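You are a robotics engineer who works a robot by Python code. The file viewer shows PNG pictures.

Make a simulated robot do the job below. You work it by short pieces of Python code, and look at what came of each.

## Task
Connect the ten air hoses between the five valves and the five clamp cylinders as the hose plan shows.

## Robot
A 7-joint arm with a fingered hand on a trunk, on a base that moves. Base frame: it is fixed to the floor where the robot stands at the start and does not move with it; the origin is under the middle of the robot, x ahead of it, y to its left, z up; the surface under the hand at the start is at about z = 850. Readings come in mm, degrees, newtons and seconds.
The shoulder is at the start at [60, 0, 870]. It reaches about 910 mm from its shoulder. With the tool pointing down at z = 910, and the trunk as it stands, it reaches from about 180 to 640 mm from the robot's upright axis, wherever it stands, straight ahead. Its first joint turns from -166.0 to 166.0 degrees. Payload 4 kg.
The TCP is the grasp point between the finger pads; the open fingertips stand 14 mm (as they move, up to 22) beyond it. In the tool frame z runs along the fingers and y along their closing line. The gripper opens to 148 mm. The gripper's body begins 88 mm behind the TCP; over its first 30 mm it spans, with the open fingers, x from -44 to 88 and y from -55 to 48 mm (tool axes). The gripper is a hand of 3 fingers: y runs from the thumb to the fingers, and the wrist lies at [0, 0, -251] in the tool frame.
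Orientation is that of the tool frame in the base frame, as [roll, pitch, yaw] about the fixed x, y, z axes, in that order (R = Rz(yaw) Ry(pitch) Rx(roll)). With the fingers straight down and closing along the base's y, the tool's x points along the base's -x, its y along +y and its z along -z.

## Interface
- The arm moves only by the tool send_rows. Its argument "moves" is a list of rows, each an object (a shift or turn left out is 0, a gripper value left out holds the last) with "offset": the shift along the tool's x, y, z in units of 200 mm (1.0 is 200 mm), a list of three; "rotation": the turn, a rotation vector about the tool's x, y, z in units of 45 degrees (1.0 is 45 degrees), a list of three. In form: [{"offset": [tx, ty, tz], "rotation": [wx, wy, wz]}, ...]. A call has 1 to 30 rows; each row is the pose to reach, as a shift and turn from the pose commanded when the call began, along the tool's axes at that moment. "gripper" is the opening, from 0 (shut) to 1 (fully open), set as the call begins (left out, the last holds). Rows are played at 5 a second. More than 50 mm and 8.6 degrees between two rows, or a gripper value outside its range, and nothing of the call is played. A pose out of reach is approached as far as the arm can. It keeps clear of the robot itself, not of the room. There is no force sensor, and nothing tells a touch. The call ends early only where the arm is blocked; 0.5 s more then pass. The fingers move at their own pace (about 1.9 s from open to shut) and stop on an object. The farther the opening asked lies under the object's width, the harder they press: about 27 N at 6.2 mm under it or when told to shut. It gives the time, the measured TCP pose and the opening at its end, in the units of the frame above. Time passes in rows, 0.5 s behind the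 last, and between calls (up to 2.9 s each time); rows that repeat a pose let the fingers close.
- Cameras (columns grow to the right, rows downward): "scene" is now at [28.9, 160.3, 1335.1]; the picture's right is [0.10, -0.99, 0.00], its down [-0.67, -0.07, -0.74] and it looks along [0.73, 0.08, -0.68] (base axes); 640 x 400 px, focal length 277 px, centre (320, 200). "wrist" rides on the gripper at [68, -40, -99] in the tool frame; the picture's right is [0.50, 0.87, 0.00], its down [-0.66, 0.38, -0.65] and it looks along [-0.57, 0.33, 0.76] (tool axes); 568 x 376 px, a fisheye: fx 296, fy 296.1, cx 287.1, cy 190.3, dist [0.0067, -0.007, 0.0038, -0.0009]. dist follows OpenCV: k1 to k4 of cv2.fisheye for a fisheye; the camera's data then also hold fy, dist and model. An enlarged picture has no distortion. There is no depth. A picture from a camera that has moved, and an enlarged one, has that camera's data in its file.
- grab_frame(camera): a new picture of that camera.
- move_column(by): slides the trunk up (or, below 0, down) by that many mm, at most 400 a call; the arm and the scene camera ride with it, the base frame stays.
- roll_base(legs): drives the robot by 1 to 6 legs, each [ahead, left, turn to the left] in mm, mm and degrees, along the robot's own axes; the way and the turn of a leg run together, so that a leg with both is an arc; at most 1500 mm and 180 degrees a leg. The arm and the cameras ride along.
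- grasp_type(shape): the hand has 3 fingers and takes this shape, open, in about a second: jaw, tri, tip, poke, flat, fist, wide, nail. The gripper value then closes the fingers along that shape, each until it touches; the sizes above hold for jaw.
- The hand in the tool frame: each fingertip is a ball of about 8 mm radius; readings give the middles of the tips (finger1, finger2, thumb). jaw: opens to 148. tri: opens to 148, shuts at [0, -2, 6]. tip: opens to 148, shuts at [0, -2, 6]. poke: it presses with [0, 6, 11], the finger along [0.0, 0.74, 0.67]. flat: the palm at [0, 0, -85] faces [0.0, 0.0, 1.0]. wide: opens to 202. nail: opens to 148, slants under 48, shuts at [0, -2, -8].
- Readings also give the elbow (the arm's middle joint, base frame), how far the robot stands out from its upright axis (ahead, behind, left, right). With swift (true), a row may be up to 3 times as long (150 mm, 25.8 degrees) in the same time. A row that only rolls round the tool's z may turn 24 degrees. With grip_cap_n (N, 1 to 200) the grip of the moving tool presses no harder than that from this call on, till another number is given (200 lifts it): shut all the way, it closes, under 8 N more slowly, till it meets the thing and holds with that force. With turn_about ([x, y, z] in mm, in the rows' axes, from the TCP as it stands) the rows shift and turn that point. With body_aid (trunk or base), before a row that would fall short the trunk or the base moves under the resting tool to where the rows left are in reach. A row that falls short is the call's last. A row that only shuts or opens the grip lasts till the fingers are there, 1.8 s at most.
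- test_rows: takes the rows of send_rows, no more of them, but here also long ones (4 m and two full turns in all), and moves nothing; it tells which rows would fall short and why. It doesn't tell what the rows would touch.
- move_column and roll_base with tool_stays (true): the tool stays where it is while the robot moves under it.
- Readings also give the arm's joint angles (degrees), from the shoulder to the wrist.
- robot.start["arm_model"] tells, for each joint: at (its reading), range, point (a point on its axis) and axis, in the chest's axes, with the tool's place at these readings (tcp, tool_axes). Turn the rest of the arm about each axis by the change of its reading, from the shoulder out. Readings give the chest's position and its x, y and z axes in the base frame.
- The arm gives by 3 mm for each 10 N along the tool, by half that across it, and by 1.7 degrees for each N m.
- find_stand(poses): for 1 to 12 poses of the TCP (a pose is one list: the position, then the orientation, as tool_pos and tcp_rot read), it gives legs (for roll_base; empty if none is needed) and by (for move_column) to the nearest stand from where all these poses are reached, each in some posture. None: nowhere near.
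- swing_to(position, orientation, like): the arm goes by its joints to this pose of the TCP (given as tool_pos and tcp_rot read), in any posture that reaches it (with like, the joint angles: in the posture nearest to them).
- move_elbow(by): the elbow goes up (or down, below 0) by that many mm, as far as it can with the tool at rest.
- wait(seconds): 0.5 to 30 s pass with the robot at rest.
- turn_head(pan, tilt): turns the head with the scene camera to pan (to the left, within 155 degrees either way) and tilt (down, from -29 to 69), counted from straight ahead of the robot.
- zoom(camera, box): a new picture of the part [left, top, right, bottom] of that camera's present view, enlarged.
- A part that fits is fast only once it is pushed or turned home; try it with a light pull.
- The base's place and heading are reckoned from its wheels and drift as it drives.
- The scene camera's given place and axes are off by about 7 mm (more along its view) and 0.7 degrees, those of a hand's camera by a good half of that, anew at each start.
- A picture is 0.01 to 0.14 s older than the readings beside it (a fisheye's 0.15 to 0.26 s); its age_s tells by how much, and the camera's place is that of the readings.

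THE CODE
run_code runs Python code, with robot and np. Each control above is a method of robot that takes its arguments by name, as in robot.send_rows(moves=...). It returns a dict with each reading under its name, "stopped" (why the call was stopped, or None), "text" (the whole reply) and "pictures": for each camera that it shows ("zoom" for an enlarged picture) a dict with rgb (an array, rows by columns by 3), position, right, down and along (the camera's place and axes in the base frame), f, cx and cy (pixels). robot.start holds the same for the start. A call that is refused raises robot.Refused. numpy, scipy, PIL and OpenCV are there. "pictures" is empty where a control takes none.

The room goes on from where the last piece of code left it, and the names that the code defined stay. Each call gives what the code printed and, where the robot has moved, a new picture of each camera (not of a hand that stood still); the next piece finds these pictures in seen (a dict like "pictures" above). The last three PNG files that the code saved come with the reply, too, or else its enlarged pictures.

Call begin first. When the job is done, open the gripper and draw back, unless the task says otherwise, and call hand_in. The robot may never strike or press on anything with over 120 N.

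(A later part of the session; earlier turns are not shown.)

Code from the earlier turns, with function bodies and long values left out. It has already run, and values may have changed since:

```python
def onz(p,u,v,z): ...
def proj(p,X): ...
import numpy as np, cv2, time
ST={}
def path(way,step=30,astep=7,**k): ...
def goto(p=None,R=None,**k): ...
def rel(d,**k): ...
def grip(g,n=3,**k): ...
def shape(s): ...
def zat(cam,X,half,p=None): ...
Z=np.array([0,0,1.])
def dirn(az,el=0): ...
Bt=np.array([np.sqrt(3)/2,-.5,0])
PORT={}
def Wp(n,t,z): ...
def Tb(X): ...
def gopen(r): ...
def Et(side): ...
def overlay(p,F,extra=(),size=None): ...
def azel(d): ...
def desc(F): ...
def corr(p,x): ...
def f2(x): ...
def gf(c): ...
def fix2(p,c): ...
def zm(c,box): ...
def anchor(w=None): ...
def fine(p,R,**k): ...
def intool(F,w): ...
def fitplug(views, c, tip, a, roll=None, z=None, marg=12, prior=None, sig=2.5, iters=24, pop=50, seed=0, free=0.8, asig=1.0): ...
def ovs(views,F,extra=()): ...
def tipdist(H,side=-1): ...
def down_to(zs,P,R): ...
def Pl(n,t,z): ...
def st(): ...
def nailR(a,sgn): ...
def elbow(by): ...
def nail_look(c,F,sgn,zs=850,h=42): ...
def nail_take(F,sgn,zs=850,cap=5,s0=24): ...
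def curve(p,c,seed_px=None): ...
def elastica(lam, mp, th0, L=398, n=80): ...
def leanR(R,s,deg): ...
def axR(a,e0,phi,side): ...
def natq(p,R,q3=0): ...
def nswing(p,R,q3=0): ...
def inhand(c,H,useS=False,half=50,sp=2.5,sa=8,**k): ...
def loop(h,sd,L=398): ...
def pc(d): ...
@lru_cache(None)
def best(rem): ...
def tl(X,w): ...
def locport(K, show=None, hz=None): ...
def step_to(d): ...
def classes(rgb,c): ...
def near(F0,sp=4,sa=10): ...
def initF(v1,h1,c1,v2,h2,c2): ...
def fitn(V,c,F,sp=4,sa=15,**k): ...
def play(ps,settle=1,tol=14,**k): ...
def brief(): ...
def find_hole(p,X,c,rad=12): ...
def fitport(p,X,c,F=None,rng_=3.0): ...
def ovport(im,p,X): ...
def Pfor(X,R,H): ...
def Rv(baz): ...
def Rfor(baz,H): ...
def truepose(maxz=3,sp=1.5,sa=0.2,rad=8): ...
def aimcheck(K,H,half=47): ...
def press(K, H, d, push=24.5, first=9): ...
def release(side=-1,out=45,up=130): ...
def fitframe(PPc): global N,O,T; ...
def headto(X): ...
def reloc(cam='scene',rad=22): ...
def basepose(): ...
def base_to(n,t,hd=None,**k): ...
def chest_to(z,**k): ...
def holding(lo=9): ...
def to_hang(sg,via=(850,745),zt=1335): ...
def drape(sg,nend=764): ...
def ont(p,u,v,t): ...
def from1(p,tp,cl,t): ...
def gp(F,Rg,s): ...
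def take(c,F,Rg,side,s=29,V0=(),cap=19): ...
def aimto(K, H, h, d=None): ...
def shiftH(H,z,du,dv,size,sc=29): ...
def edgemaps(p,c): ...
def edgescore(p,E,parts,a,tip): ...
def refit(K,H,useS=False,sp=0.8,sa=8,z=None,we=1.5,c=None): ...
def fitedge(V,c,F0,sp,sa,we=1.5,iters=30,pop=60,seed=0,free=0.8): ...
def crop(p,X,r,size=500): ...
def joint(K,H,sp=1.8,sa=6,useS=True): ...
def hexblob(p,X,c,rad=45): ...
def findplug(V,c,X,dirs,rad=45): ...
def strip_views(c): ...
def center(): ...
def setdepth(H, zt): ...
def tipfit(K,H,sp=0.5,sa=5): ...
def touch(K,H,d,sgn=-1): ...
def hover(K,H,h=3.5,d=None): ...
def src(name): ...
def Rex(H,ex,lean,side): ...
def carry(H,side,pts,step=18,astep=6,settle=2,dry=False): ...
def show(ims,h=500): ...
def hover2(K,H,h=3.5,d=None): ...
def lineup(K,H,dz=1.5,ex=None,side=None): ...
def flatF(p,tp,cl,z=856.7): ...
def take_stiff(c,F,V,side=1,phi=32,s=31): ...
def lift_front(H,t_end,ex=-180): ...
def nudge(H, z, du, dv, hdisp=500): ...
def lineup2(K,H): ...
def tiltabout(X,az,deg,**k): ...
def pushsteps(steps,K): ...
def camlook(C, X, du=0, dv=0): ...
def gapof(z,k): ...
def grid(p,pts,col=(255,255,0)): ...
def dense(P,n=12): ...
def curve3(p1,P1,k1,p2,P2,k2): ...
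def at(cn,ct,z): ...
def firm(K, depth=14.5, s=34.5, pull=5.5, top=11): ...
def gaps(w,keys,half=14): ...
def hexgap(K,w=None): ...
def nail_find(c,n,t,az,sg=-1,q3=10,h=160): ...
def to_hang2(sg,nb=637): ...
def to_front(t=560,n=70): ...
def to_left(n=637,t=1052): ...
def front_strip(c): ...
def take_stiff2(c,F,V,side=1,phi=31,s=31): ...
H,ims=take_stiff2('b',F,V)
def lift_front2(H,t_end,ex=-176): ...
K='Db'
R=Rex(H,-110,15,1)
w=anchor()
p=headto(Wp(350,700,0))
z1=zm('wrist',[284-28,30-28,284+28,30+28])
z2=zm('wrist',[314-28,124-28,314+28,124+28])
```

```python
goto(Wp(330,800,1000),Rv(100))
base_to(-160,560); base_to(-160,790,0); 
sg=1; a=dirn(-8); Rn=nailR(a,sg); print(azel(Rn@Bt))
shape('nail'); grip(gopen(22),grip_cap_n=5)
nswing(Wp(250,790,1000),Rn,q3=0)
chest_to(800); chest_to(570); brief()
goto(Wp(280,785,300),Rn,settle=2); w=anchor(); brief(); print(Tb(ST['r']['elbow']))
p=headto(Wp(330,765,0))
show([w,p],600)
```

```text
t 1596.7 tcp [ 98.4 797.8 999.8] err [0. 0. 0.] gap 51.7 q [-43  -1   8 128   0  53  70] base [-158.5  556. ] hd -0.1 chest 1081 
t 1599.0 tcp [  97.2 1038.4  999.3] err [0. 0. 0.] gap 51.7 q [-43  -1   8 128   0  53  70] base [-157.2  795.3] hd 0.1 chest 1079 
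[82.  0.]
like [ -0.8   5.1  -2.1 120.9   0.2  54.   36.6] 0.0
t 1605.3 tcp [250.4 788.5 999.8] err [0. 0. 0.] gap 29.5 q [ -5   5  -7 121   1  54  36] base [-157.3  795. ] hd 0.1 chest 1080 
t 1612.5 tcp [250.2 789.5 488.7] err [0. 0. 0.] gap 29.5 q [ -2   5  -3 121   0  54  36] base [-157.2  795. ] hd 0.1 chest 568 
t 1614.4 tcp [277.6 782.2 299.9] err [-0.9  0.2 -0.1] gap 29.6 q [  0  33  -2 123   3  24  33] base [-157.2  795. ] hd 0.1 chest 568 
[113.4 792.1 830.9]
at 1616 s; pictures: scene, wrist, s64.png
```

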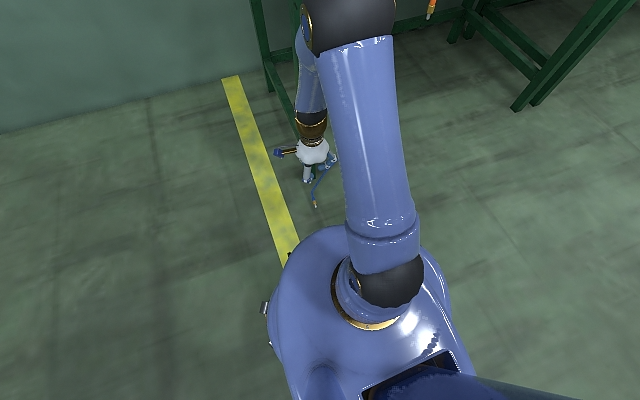

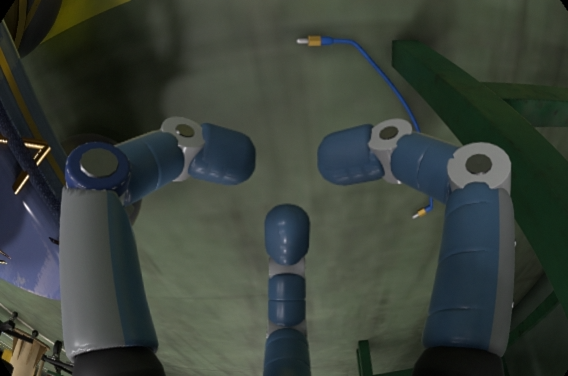

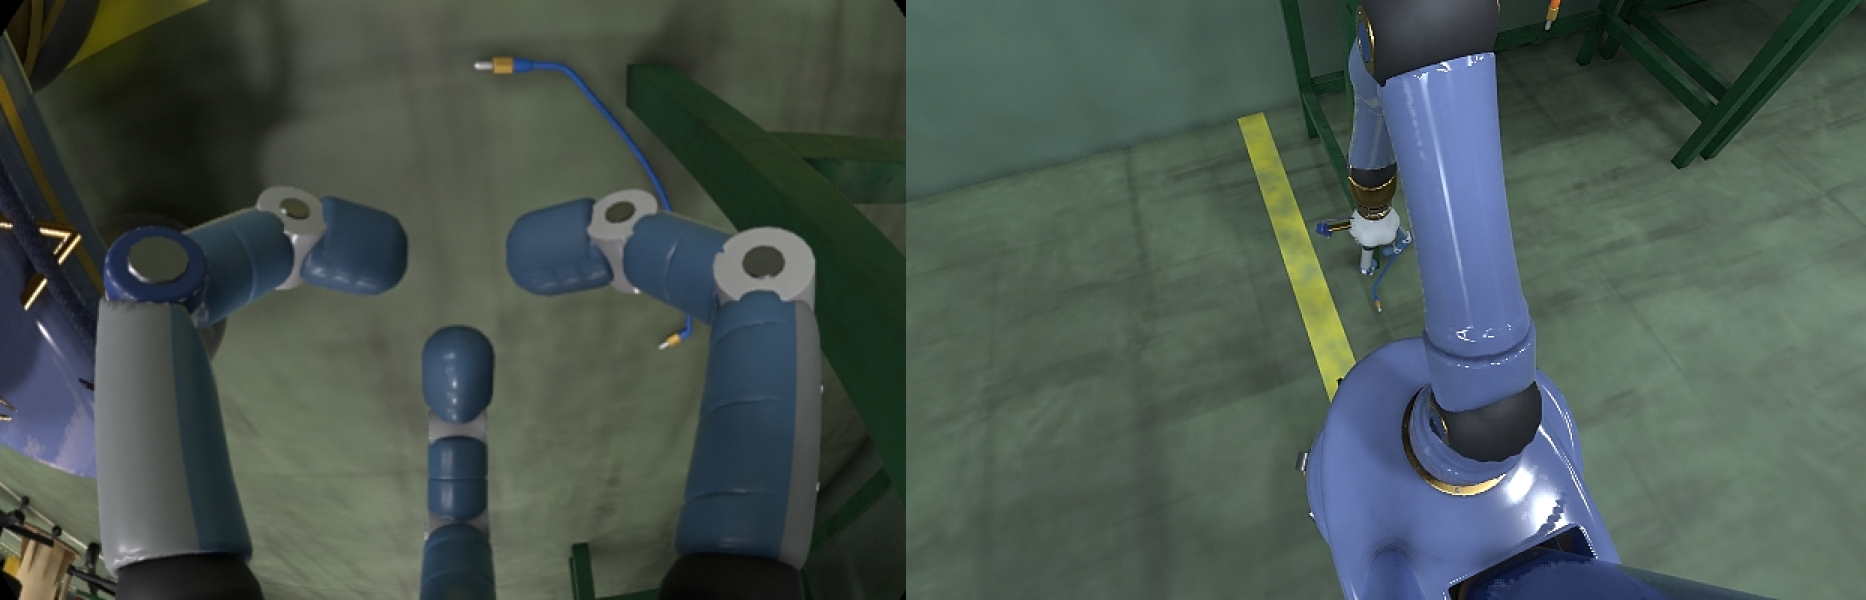

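```python
F=flatF(w,(297,41),(332,41),z=6.7)
z0=zat('wrist',F['tip']+23*F['a'],30,w); F=fitplug([z0],'b',F['tip'],F['a'],z=6.7,sig=4); print(desc(F))
Rn=nailR(F['a'],sg); X=F['tip']+23*F['a']
goto(X+150*Z+22*Rn@Bt,Rn,step=20,settle=1); brief()
F,im=nail_look('b',F,sg,zs=0,h=50); brief(); print(Tb(ST['r']['elbow']))
w=gf('wrist'); z1=zat('wrist',F['tip']+23*F['a'],58,w)
F2=fitplug([z1,z0],'b',F['tip'],F['a'],sig=2); print(desc(F2))
show([overlay(z0,F),im])
```

```text
flat [290.4 770.    6.7] [-5.8  0. ] len 45.5
tip [290.6 769.5   6.7] hosedir az,el [-5.2  0. ] score 806
t 1617.6 tcp [316.6 790.9 153.2] err [ 1.1  1.6 -3.5] gap 29.6 q [  0  59  -1 108   3  14  32] base [-157.2  795. ] hd 0.1 chest 568 
tip [291.2 766.8   6.7] hosedir az,el [-2.4  0. ] score 435
t 1619.0 tcp [316.4 789.8  54.6] err [-0.6  0.4  0.1] gap 29.6 q [ 0 75 -1 97  4  8 31] base [-157.2  795. ] hd 0.1 chest 568 
[236.2 795.5 617.9]
tip [291.  770.5  11.6] hosedir az,el [-5.9 -4. ] score 1253
at 1619 s; pictures: scene, wrist, s65.png
```

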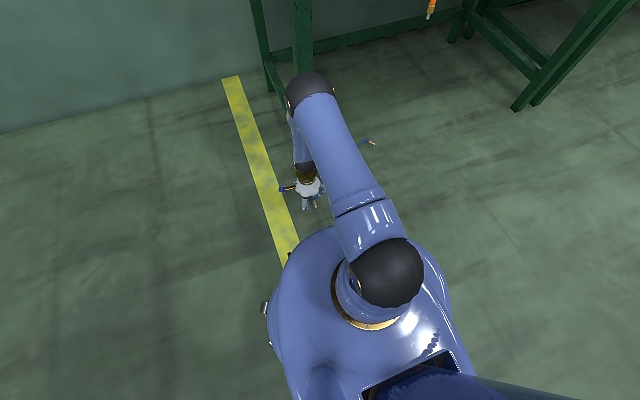

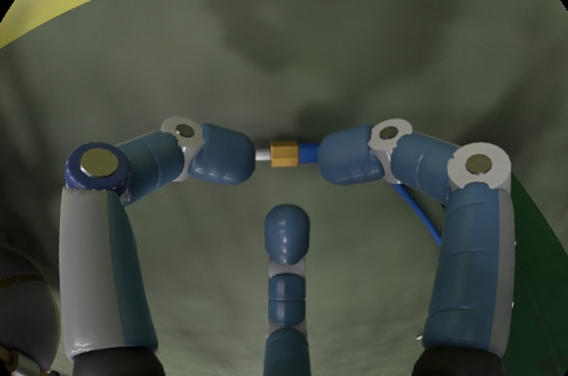

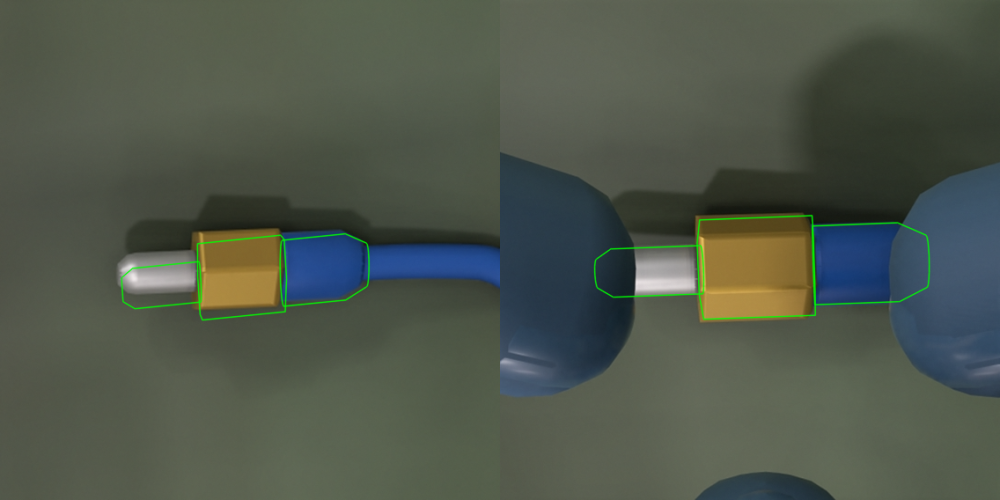

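```python
Ff=dict(tip=Wp(291,769.3,8),a=dirn(-5))
ok,im=nail_take(Ff,sg,zs=0.5); print(ok)
if ok: grip(0,3,grip_cap_n=9)
show([im])
```

```text
gap 29.5 r [21.6 22.4 22.3] z [-8.3 -9.5 -8.2] tcp [314.6 772.5  -0.1] err [-0.8  0.3  1.4]
gap 15.5 r [13.7 16.6 15.2] z [-9.8 -8.  -9.1] tcp [314.2 771.2  23.4] err [-1.1 -1.   0.9]
True
at 1626 s; pictures: scene, wrist, s66.png
```

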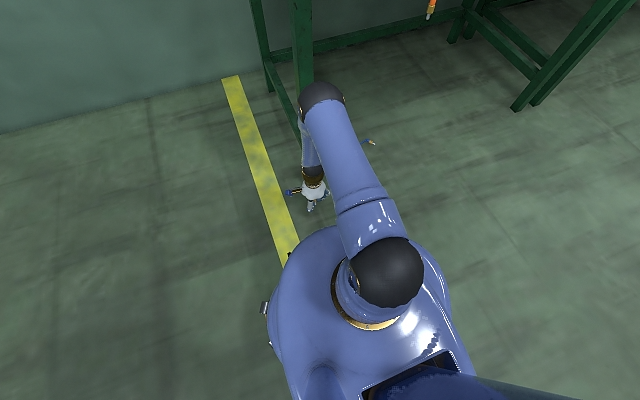

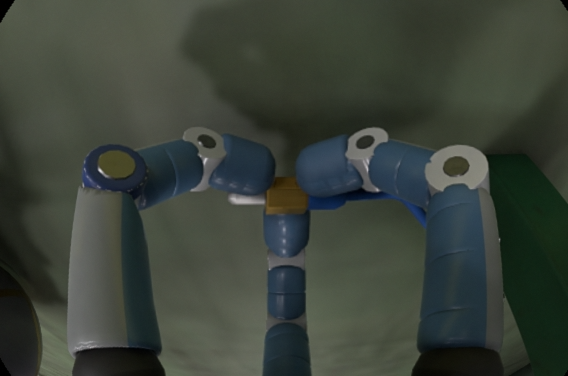

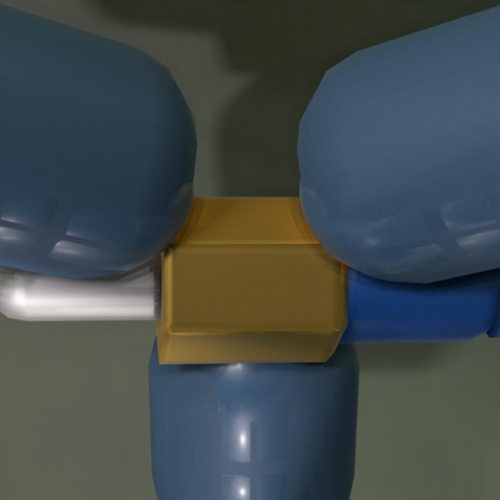

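```python
R=ST['cR']
path([(Wp(300,750,120),R),(Wp(270,700,300),R),(Wp(260,690,520),R)],step=12,settle=2); holding()
path([(Wp(265,700,530),nailR(dirn(90),sg)),(Wp(275,720,540),nailR(dirn(180),sg))],step=12,astep=4,settle=2); holding(); brief()
chest_to(820); holding(); chest_to(1080); holding()
goto(Wp(275,742,1250),nailR(dirn(180),sg),step=15,settle=3); holding(); brief()
p=headto(Wp(400,700,950))
show([p])
```

```text
t 1647.0 tcp [274.8 717.3 540.1] err [-0.2 -2.7  0.1] gap 15.9 q [  26    7   15  109   -2   64 -161] base [-157.2  795. ] hd 0.1 chest 568 
t 1659.2 tcp [ 276.   740.6 1251.8] err [ 1.  -1.4  1.8] gap 15.7 q [  26    5   20   76   -2   99 -157] base [-157.2  795. ] hd 0.1 chest 1083
at 1661 s; pictures: scene, wrist, s67.png
```

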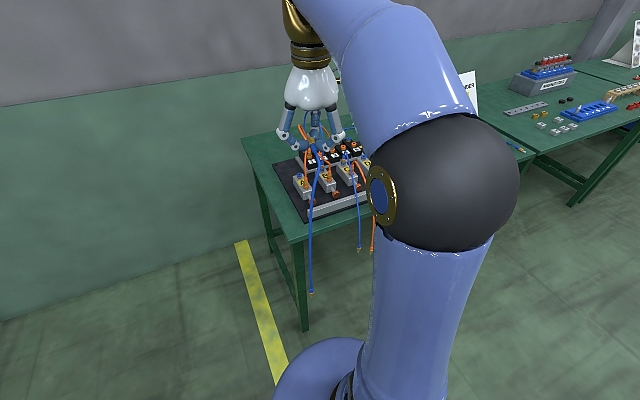

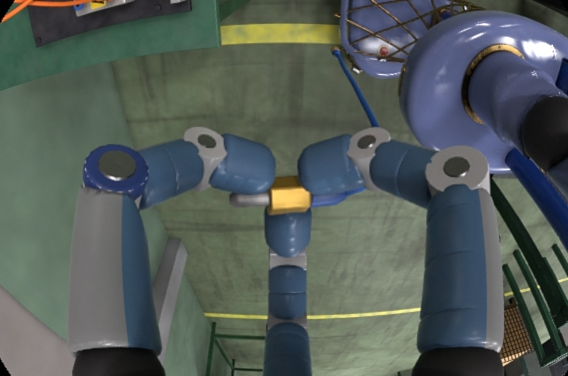

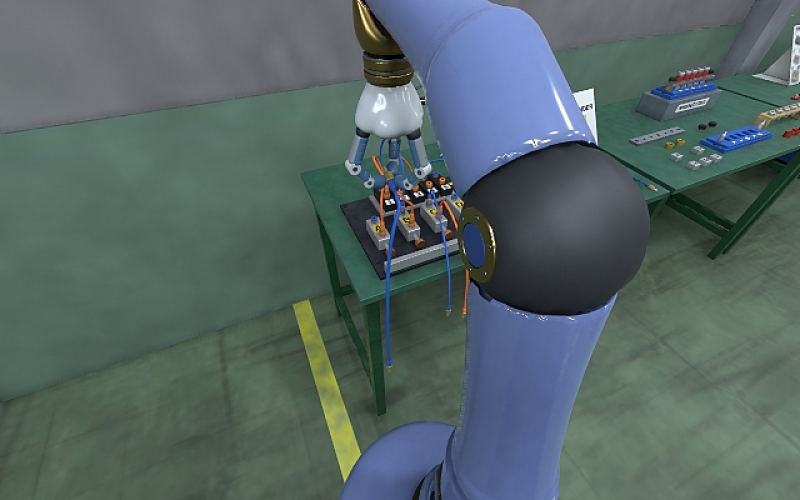

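```python
base_to(-30,760,0); holding()
base_to(62,725,tool_stays=True); holding()
p=reloc(rad=25)
goto(Wp(415,742,1260),nailR(dirn(180),sg),step=12,settle=3); holding(); w=anchor()
im=w['rgb'].copy(); ip=gf('scene'); im2=ip['rgb'].copy()
for X in [Wp(394,775,850),Wp(436,706,861),Wp(1050,775,850),Wp(788,706,861)]:
    cv2.circle(im,tuple(int(v) for v in proj(w,X)),3,(255,0,0),1); cv2.circle(im2,tuple(int(v) for v in proj(ip,X)),3,(255,0,0),1)
show([im,im2],620)
```

```text
t 1662.4 tcp [ 407.   709.  1252.6] err [0. 0. 0.] gap 15.7 q [  26    5   20   76   -2   99 -157] base [-30.5 764.3] hd 0.3 chest 1084 
t 1665.9 tcp [ 410.8  707.6 1251.5] err [0. 0. 0.] gap 15.7 q [  26  -12   18   93    4   98 -158] base [ 65.2 724.4] hd 0.6 chest 1083 
no ports seen
at 1675 s; pictures: scene, wrist, s68.png
```

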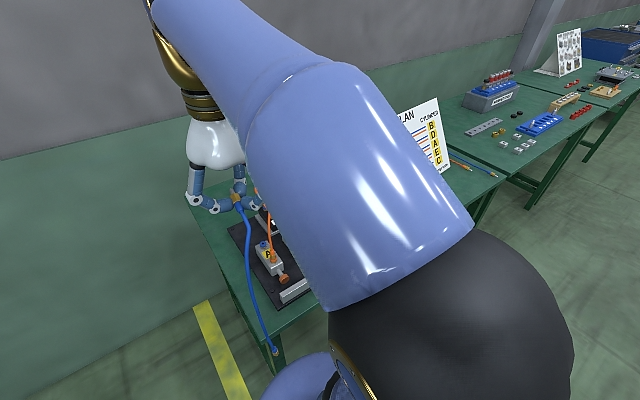

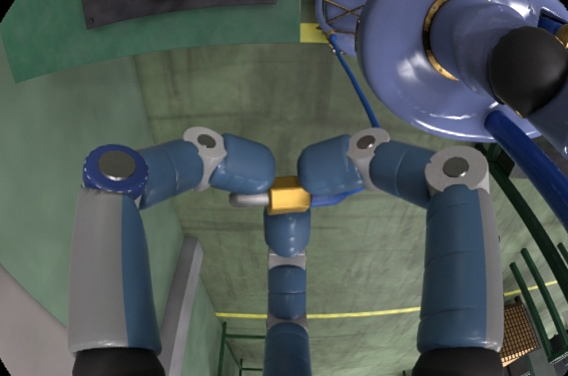

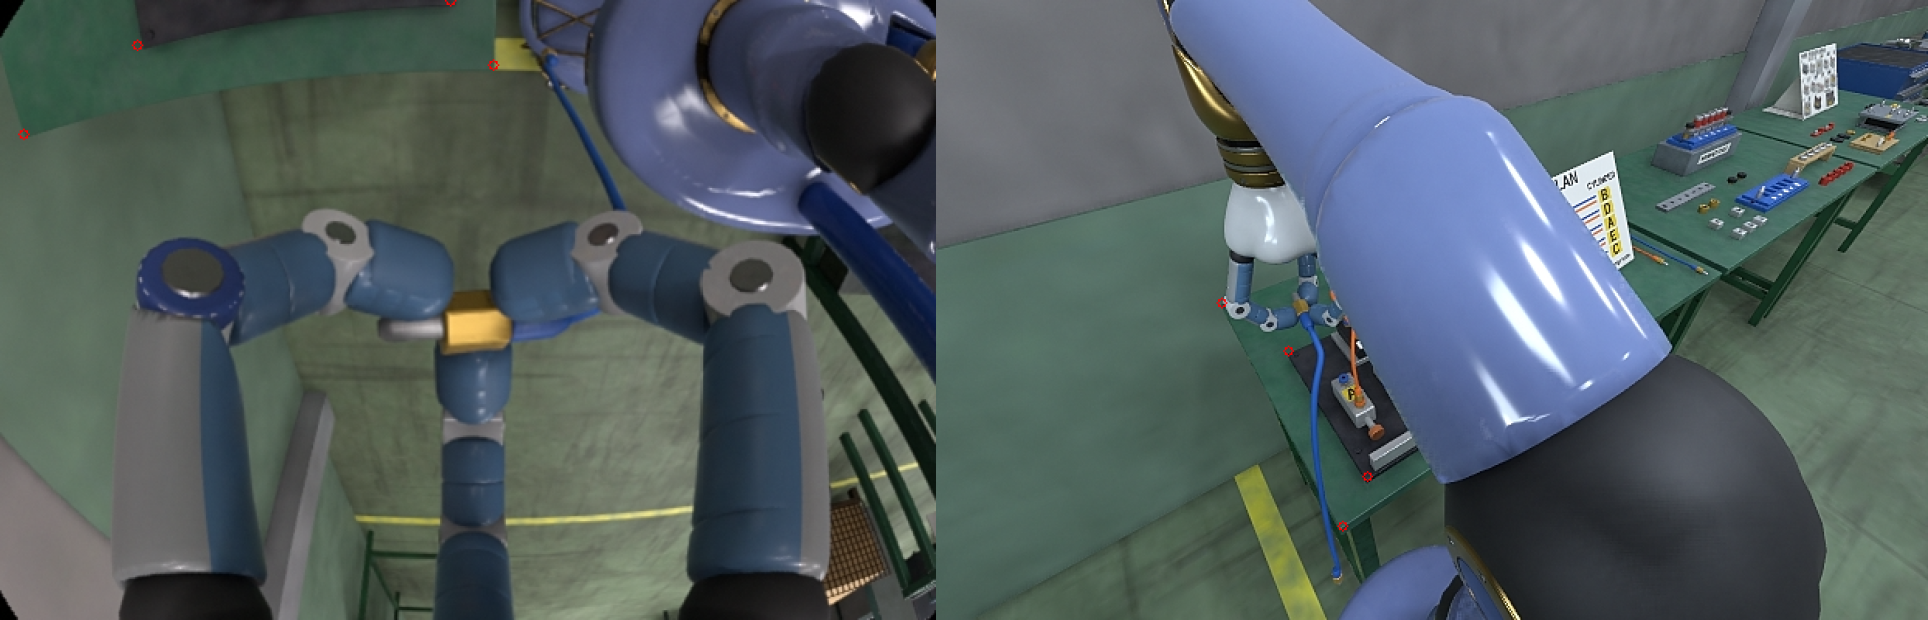

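```python
Rs=nailR(dirn(180),sg); nend=756; R0=nend-394
way=[(Wp(425,718,1250),Rs),(Wp(440,718,1200),Rs)]
for al,R_,t_ in [(65,R0-28,720),(50,R0-24,724),(35,R0-20,730),(20,R0-14,736),(8,R0-8,740)]:
    way.append((Wp(394+R_*np.cos(np.radians(al)),t_,850+R_*np.sin(np.radians(al))),Rs))
way.append((Wp(nend,740,872),Rs))
path(way,step=12,settle=2); holding(); anchor(); brief()
p=headto(Wp(450,730,850)); s=zat('scene',Wp(420,735,850),110,p)
show([p,s],600)
```

```text
t 1689.9 tcp [755.3 740.9 870.8] err [-0.9  0.9 -0. ] gap 15.1 q [   6   63   18   50  -17   69 -141] base [ 65.1 724.4] hd 0.6 chest 1083
at 1691 s; pictures: scene, wrist, s69.png
```

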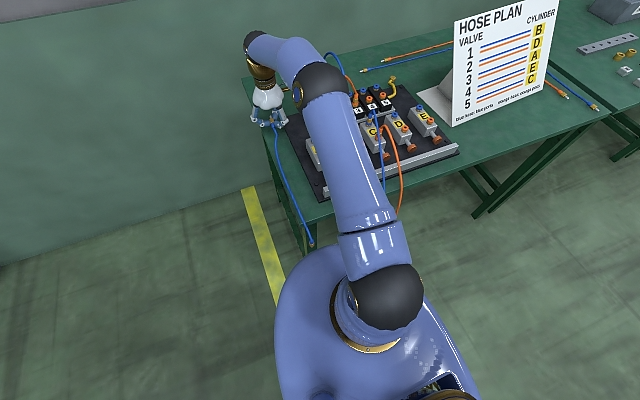

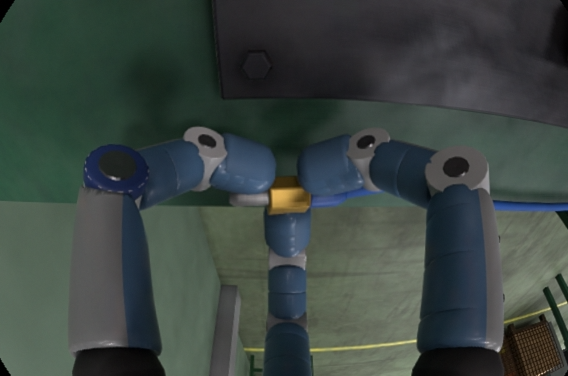

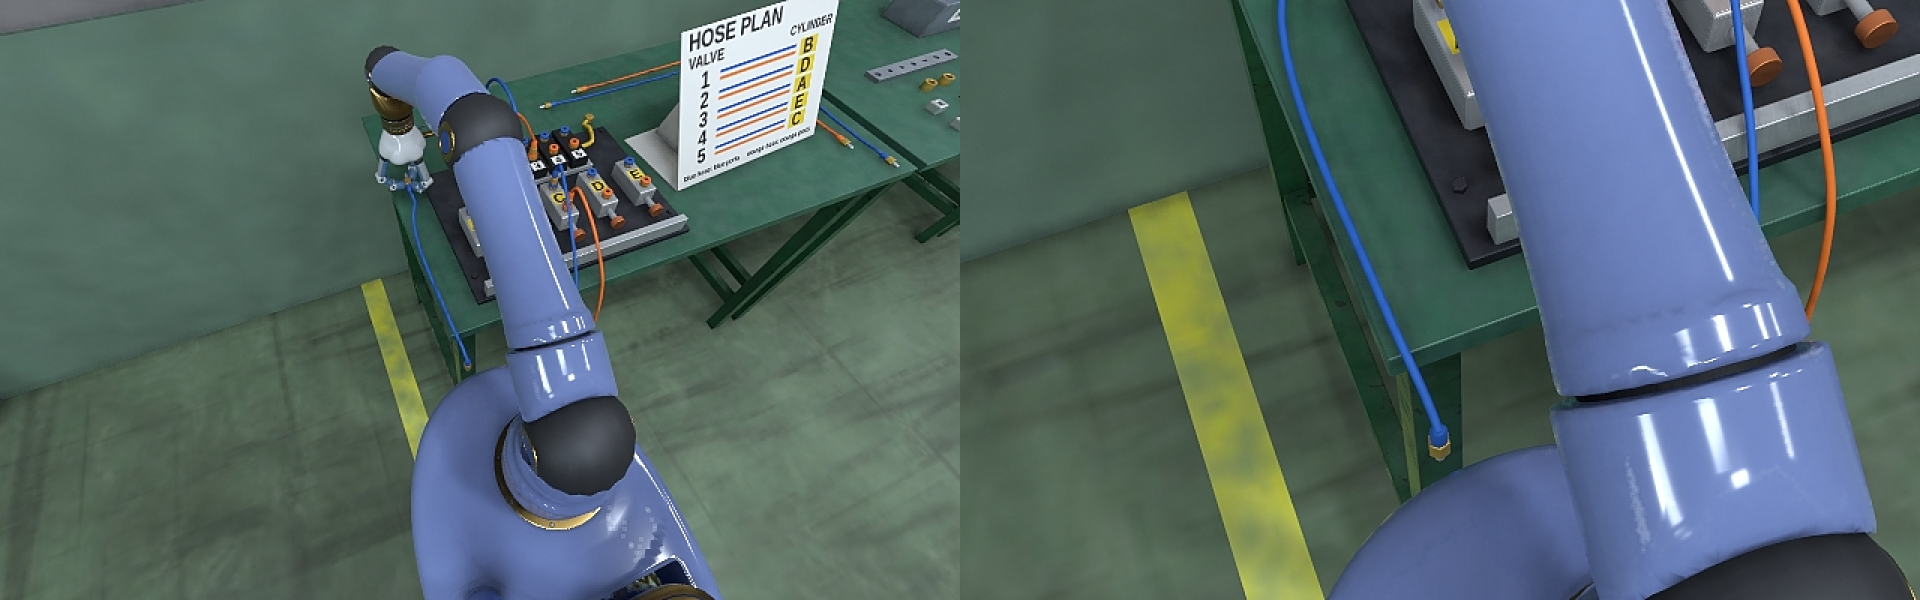

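```python
path(way[::-1][1:]+[(Wp(405,700,1255),Rs),(Wp(405,680,1255),Rs)],step=14,settle=5); holding()
way=[(Wp(425,680,1250),Rs),(Wp(440,680,1200),Rs)]
for al,R_,t_ in [(65,R0-28,684),(50,R0-24,692),(35,R0-20,706),(20,R0-14,720),(8,R0-8,728)]:
    way.append((Wp(394+R_*np.cos(np.radians(al)),t_,850+R_*np.sin(np.radians(al))),Rs))
way.append((Wp(nend,731,872),Rs))
path(way,step=12,settle=2); holding(); anchor(); brief()
p=gf('scene'); s=zat('scene',Wp(520,735,850),150,p)
show([s],600)
```

```text
t 1713.8 tcp [757.3 731.  872.4] err [-0.4  0.2 -0.1] gap 15.2 q [   7   63   18   50  -18   70 -142] base [ 65.1 724.4] hd 0.6 chest 1084
at 1714 s; pictures: scene, wrist, s70.png
```

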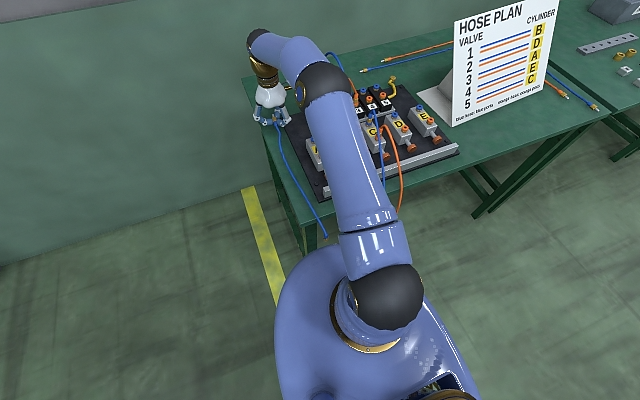

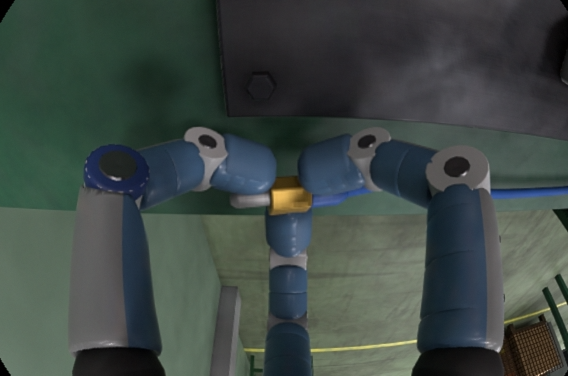

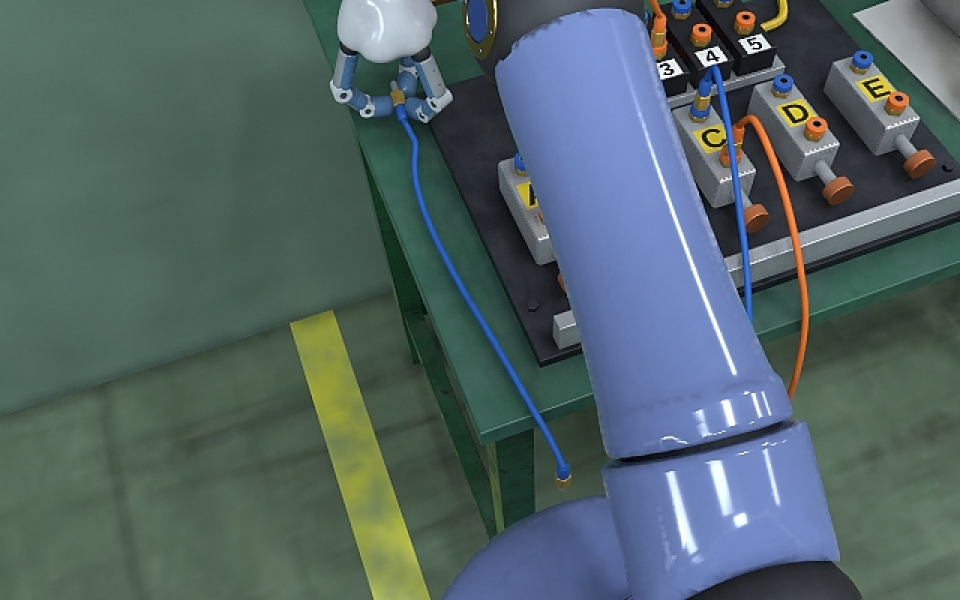

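```python
goto(Wp(nend,739,853),step=5); grip(gopen(23),6); rel([0,0,60],step=10); w=gf('wrist')
path([(Wp(700,770,1020),None),(Wp(480,790,1130),None)])
shape('jaw'); grip(gopen(30),grip_cap_n=8)
nswing(Wp(400,760,1150),Rv(120),q3=0)
chest_to(900,tool_stays=True)
base_to(40,724); base_to(40,580); base_to(66,560,0)
nswing(Wp(380,330,1130),Rv(150),q3=0); chest_to(1080,tool_stays=True)
p=reloc(rad=25); p=reloc(); brief()
show([w,p])
```

```text
like [ -6.3 -14.8   0.8 114.4   0.2  80.4   7.3] 0.0
t 1729.6 tcp [ 398.2  760.1 1149.9] err [0. 0. 0.] gap 44.4 q [ -6 -15   1 114   0  80   8] base [ 65.1 724.4] hd 0.6 chest 1084 
t 1733.6 tcp [ 377.2  760.1 1149.3] err [0. 0. 0.] gap 44.4 q [ -6  -7   1  74   0 114   8] base [ 42.9 724.3] hd 0.3 chest 899 
t 1735.2 tcp [ 373.   611.6 1149.3] err [0. 0. 0.] gap 44.4 q [ -6  -8   1  74   0 114   8] base [ 41.7 578.5] hd 0.3 chest 898 
t 1736.2 tcp [ 396.4  594.6 1150.4] err [0. 0. 0.] gap 44.4 q [ -6  -8   1  74   0 114   8] base [ 68.4 559.1] hd 0.4 chest 899 
like [ 40.9   2.6  -1.2  67.    0.1 110.4 -71.8] 0.0
t 1738.1 tcp [ 380.6  331.  1129.3] err [0. 0. 0.] gap 44.4 q [ 40   3  -2  67   0 110 -72] base [ 68.3 559.2] hd 0.4 chest 899 
frame from 10 shift [-2.1  1.6] turn -0.00 res 0.37
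frame from 10 shift [ 0.1 -0. ] turn 0.01 res 0.40
t 1741.3 tcp [ 383.   328.5 1128.5] err [0. 0. 0.] gap 44.4 q [ 39  -3  -3 106   0  77 -72] base [ 70.3 557.8] hd 0.3 chest 1080
at 1744 s; pictures: scene, wrist, s71.png
```

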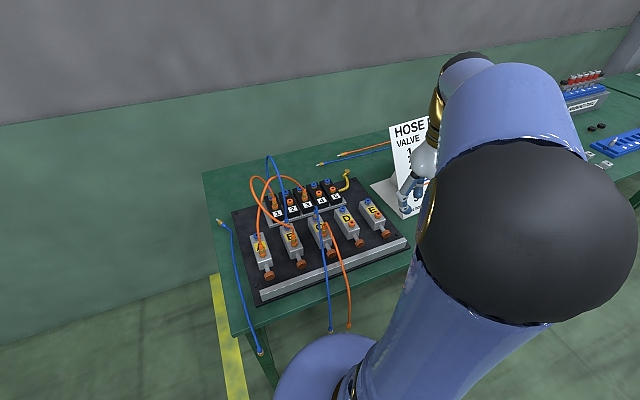

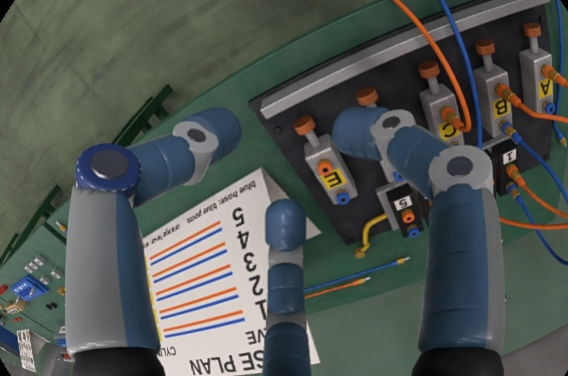

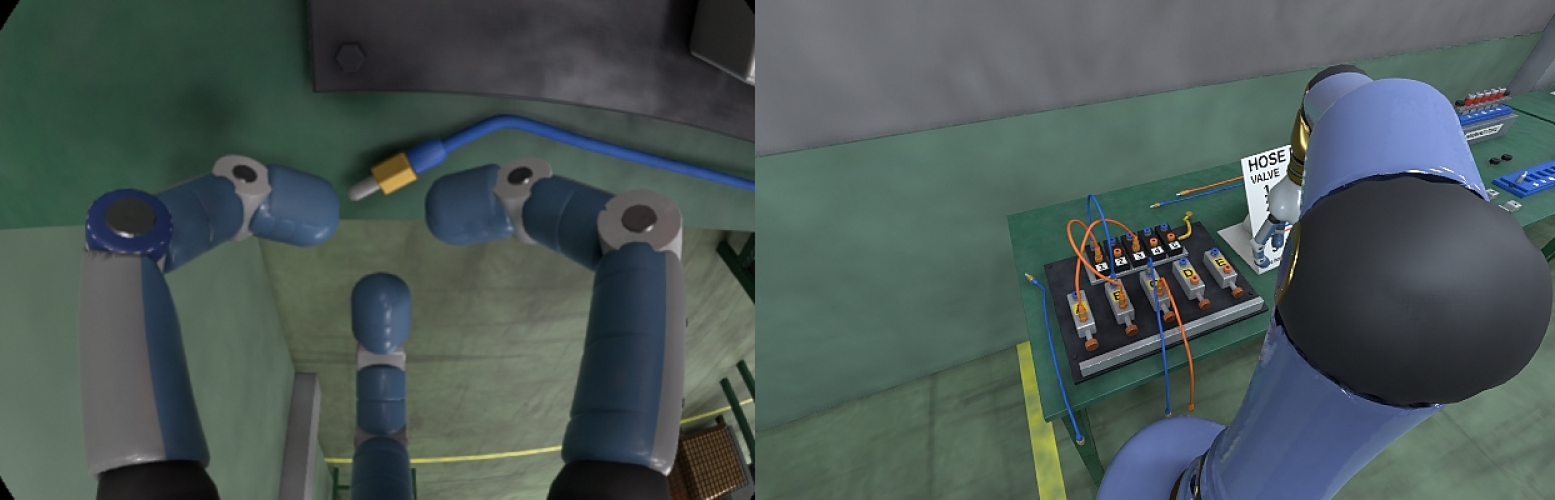

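```python
F,V,zs=front_strip('b'); brief()
show(ovs(V,F)+[overlay(zs,F)])
```

```text
hex at [348.5 725.  790.3] [1.21, 1.21]
tip [347.9 725.5 776.4] hosedir az,el [-34.9  88.5] score 551
t 1758.6 tcp [347.7 712.2 869.8] err [-0.6  0.5  0. ] gap 44.4 q [  7 -15  36 130  10  62 -31] base [ 70.3 557.8] hd 0.3 chest 906
at 1759 s; pictures: scene, wrist, s72.png
```

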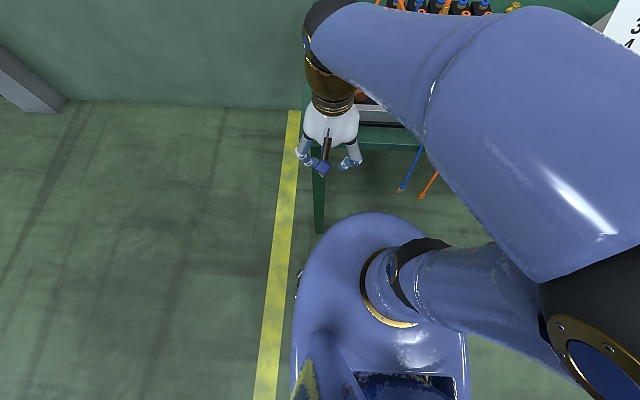

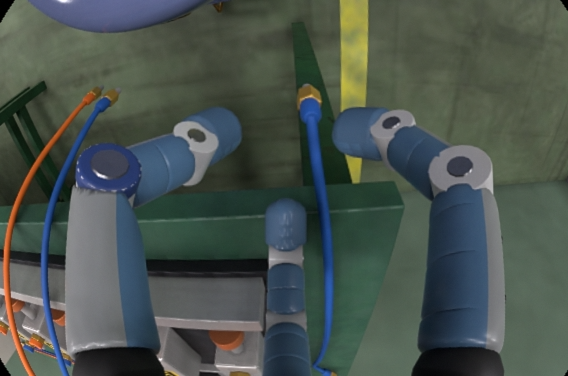

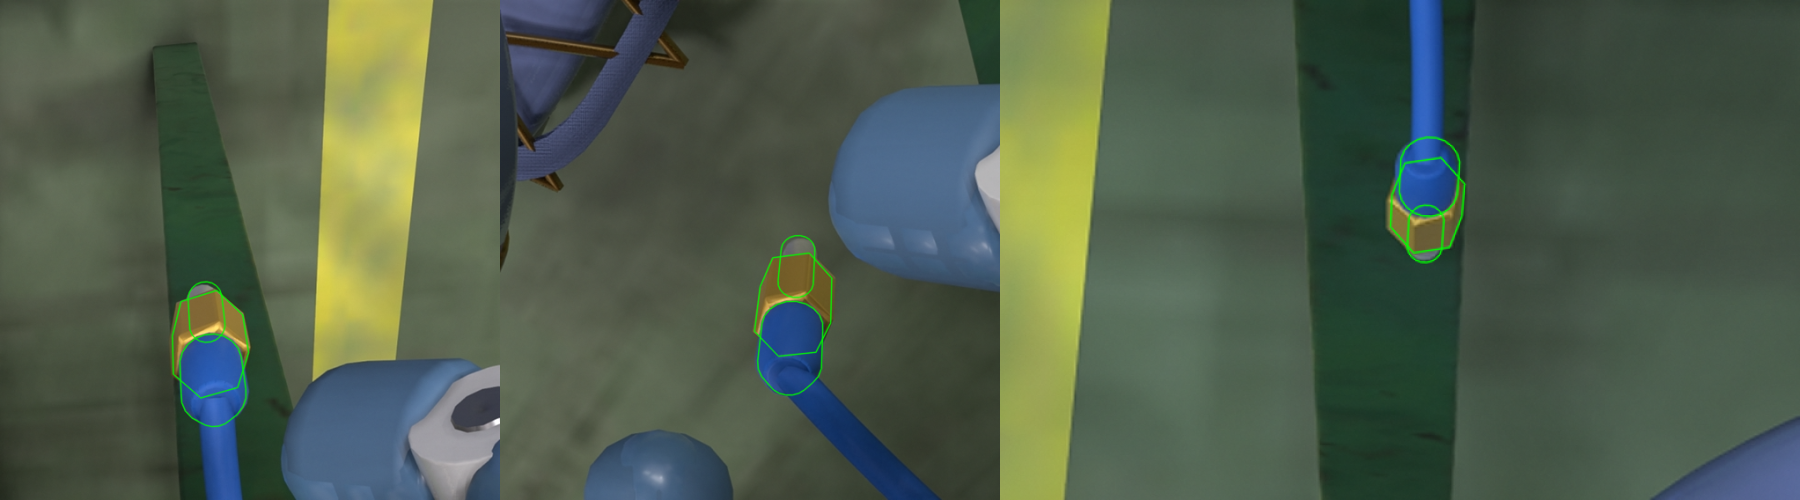

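```python
side=1
Rg=axR(Z,dirn(180),5,side); s_=28.5
G=gp(F,Rg,s_); E=Rg@Et(side)
goto(G+22*E+65*Z,Rg,step=15); grip(gopen(20),2,grip_cap_n=8)
goto(G+22*E+28*Z,Rg,step=12)
H,ims=take('b',F,Rg,side,s_,V); brief(); show(ims)
```

```text
tip [348.3 725.6 779.9] hosedir az,el [-42.7  89.2] score 835
gap 24.4 r [19.5 19.8 20.2] z [5.8 5.1 6.8] tcp [348.9 725.3 813.4] err [-0.1 -0.  -1. ]
gap 10.8 r [11.1 11.9 11.2] z [4.8 4.5 4.9] tcp [349.9 725.8 813.6] err [ 0.9  0.4 -0.8]
tip [352.6 724.7 779.8] hosedir az,el [164.8  85.9] score 202 | in tool [-1.1 -0.3 33.9] [0.018, 0.017, -1.0] phi 1.3
s [29.4 29.3 28.9] up [-4.2 -5.4 11.4] lat [10.8 -9.9  1.1] d [11.5 11.3 11.5]
t 1769.9 tcp [349.6 726.5 814.2] err [ 0.5  1.1 -0.2] gap 10.8 q [ 22 -14  55 138  12  47  26] base [ 70.3 557.8] hd 0.3 chest 907
at 1770 s; pictures: scene, wrist, s73.png
```

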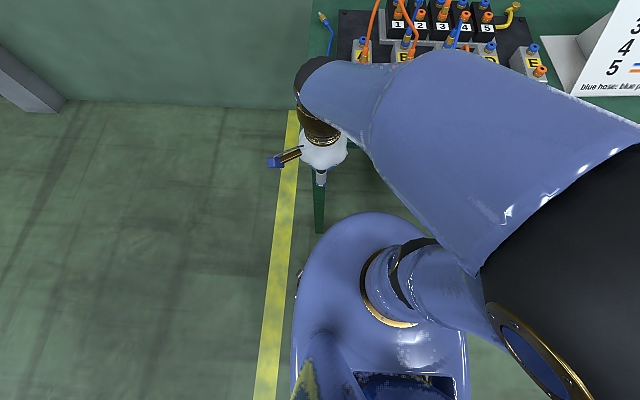

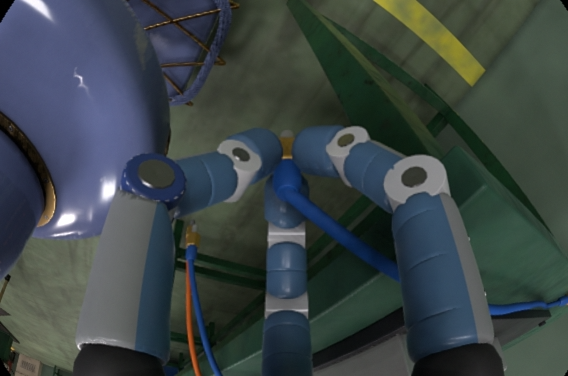

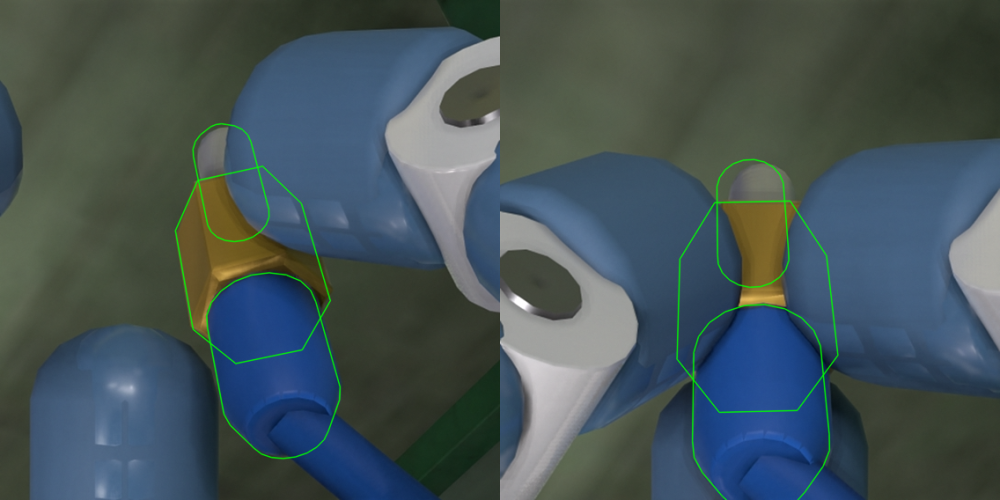

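```python
carry(H,1,[(350,728,880,0,0),(470,738,1030,0,0)],step=14)
chest_to(1135); holding(); anchor()
carry(H,1,[(470,738,1295,0,0),(400,725,1295,-30,0),(395,600,1290,-70,0)],step=14,astep=4,settle=3)
p=headto(Wp(400,520,1000)); s1=p['rgb']
carry(H,1,[(395,440,1280,-120,0),(395,420,1270,-165,0)],step=14,astep=4,settle=4)
show([s1,gf('scene')],600)
```

```text
t 1774.8 tcp [ 469.8  739.2 1063.6] err [ 0.1  0.7 -0.3] gap 10.7 q [16  8 50 78 -6 96 33] base [ 70.3 557.8] hd 0.3 chest 907 
t 1784.1 tcp [ 394.2  600.1 1324.4] err [-1.2 -0.4  0.5] gap 10.7 q [ 35 -17  31  91   9 102  67] base [ 70.3 557.8] hd 0.3 chest 1134 
t 1792.9 tcp [ 395.6  417.4 1302.4] err [ 0.2 -2.2 -1.5] gap 10.7 q [ 55 -10  23  91   3  98 134] base [ 70.3 557.8] hd 0.3 chest 1134
at 1794 s; pictures: scene, wrist, s74.png
```

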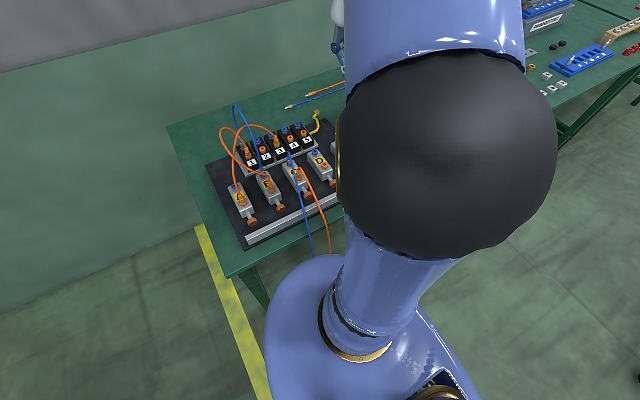

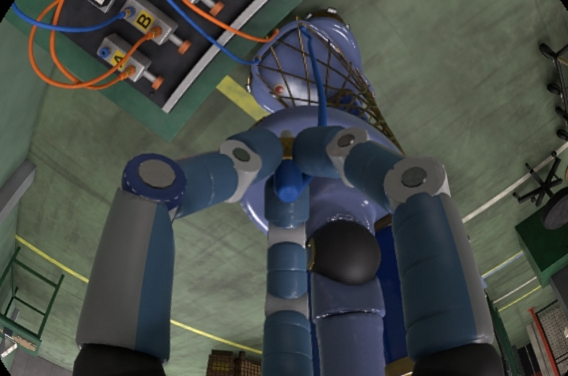

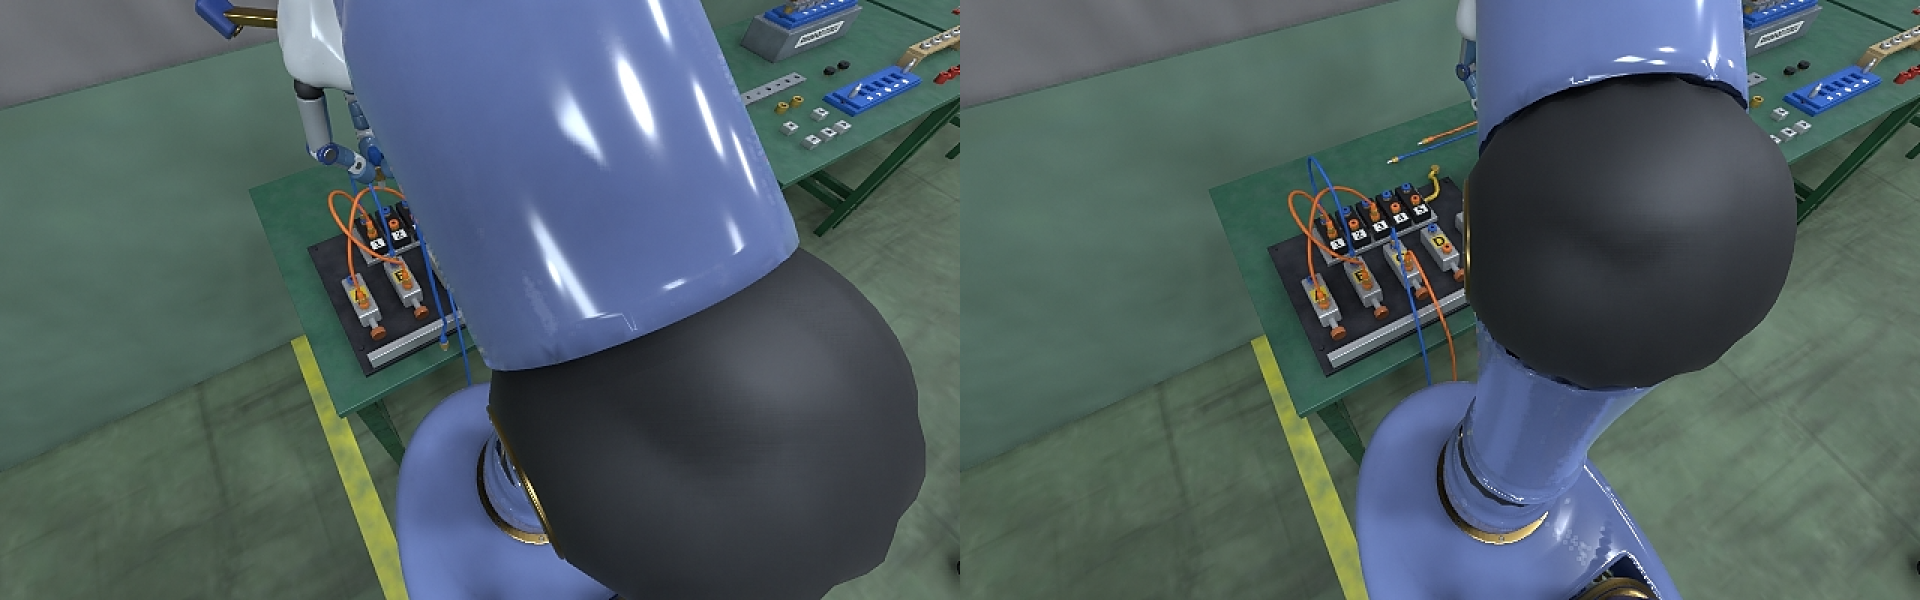

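```python
carry(H,1,[(370,422,1260,-168,0)],step=10,settle=3)
chest_to(1010); holding(); anchor()
carry(H,1,[(385,422,1000,-174,0),(430,418,965,-176,0),(540,394,955,-176,0),(609.8,382.3,945,-176,0)],step=13)
p=headto(PORT[K])
H2,ims=refit(K,H,useS=True,sp=1.5,sa=5)
show([zat('scene',Wp(500,420,920),150)]+ims)
```

```text
t 1798.8 tcp [ 369.5  421.3 1293. ] err [-0.9 -0.3 -0.9] gap 10.7 q [ 59 -14  23  96   5  96 132] base [ 70.3 557.8] hd 0.3 chest 1135 
t 1809.9 tcp [610.2 382.2 976.2] err [ 0.   0.3 -2.7] gap 10.7 q [ 40  32  32  78 -18  76 169] base [ 70.3 557.8] hd 0.3 chest 1010 
refit tip [-1.1  0.8 34.1] moved [-0.   1.   0.2] turn 0.8 phi 1.5 score 466
at 1812 s; pictures: scene, wrist, s75.png
```

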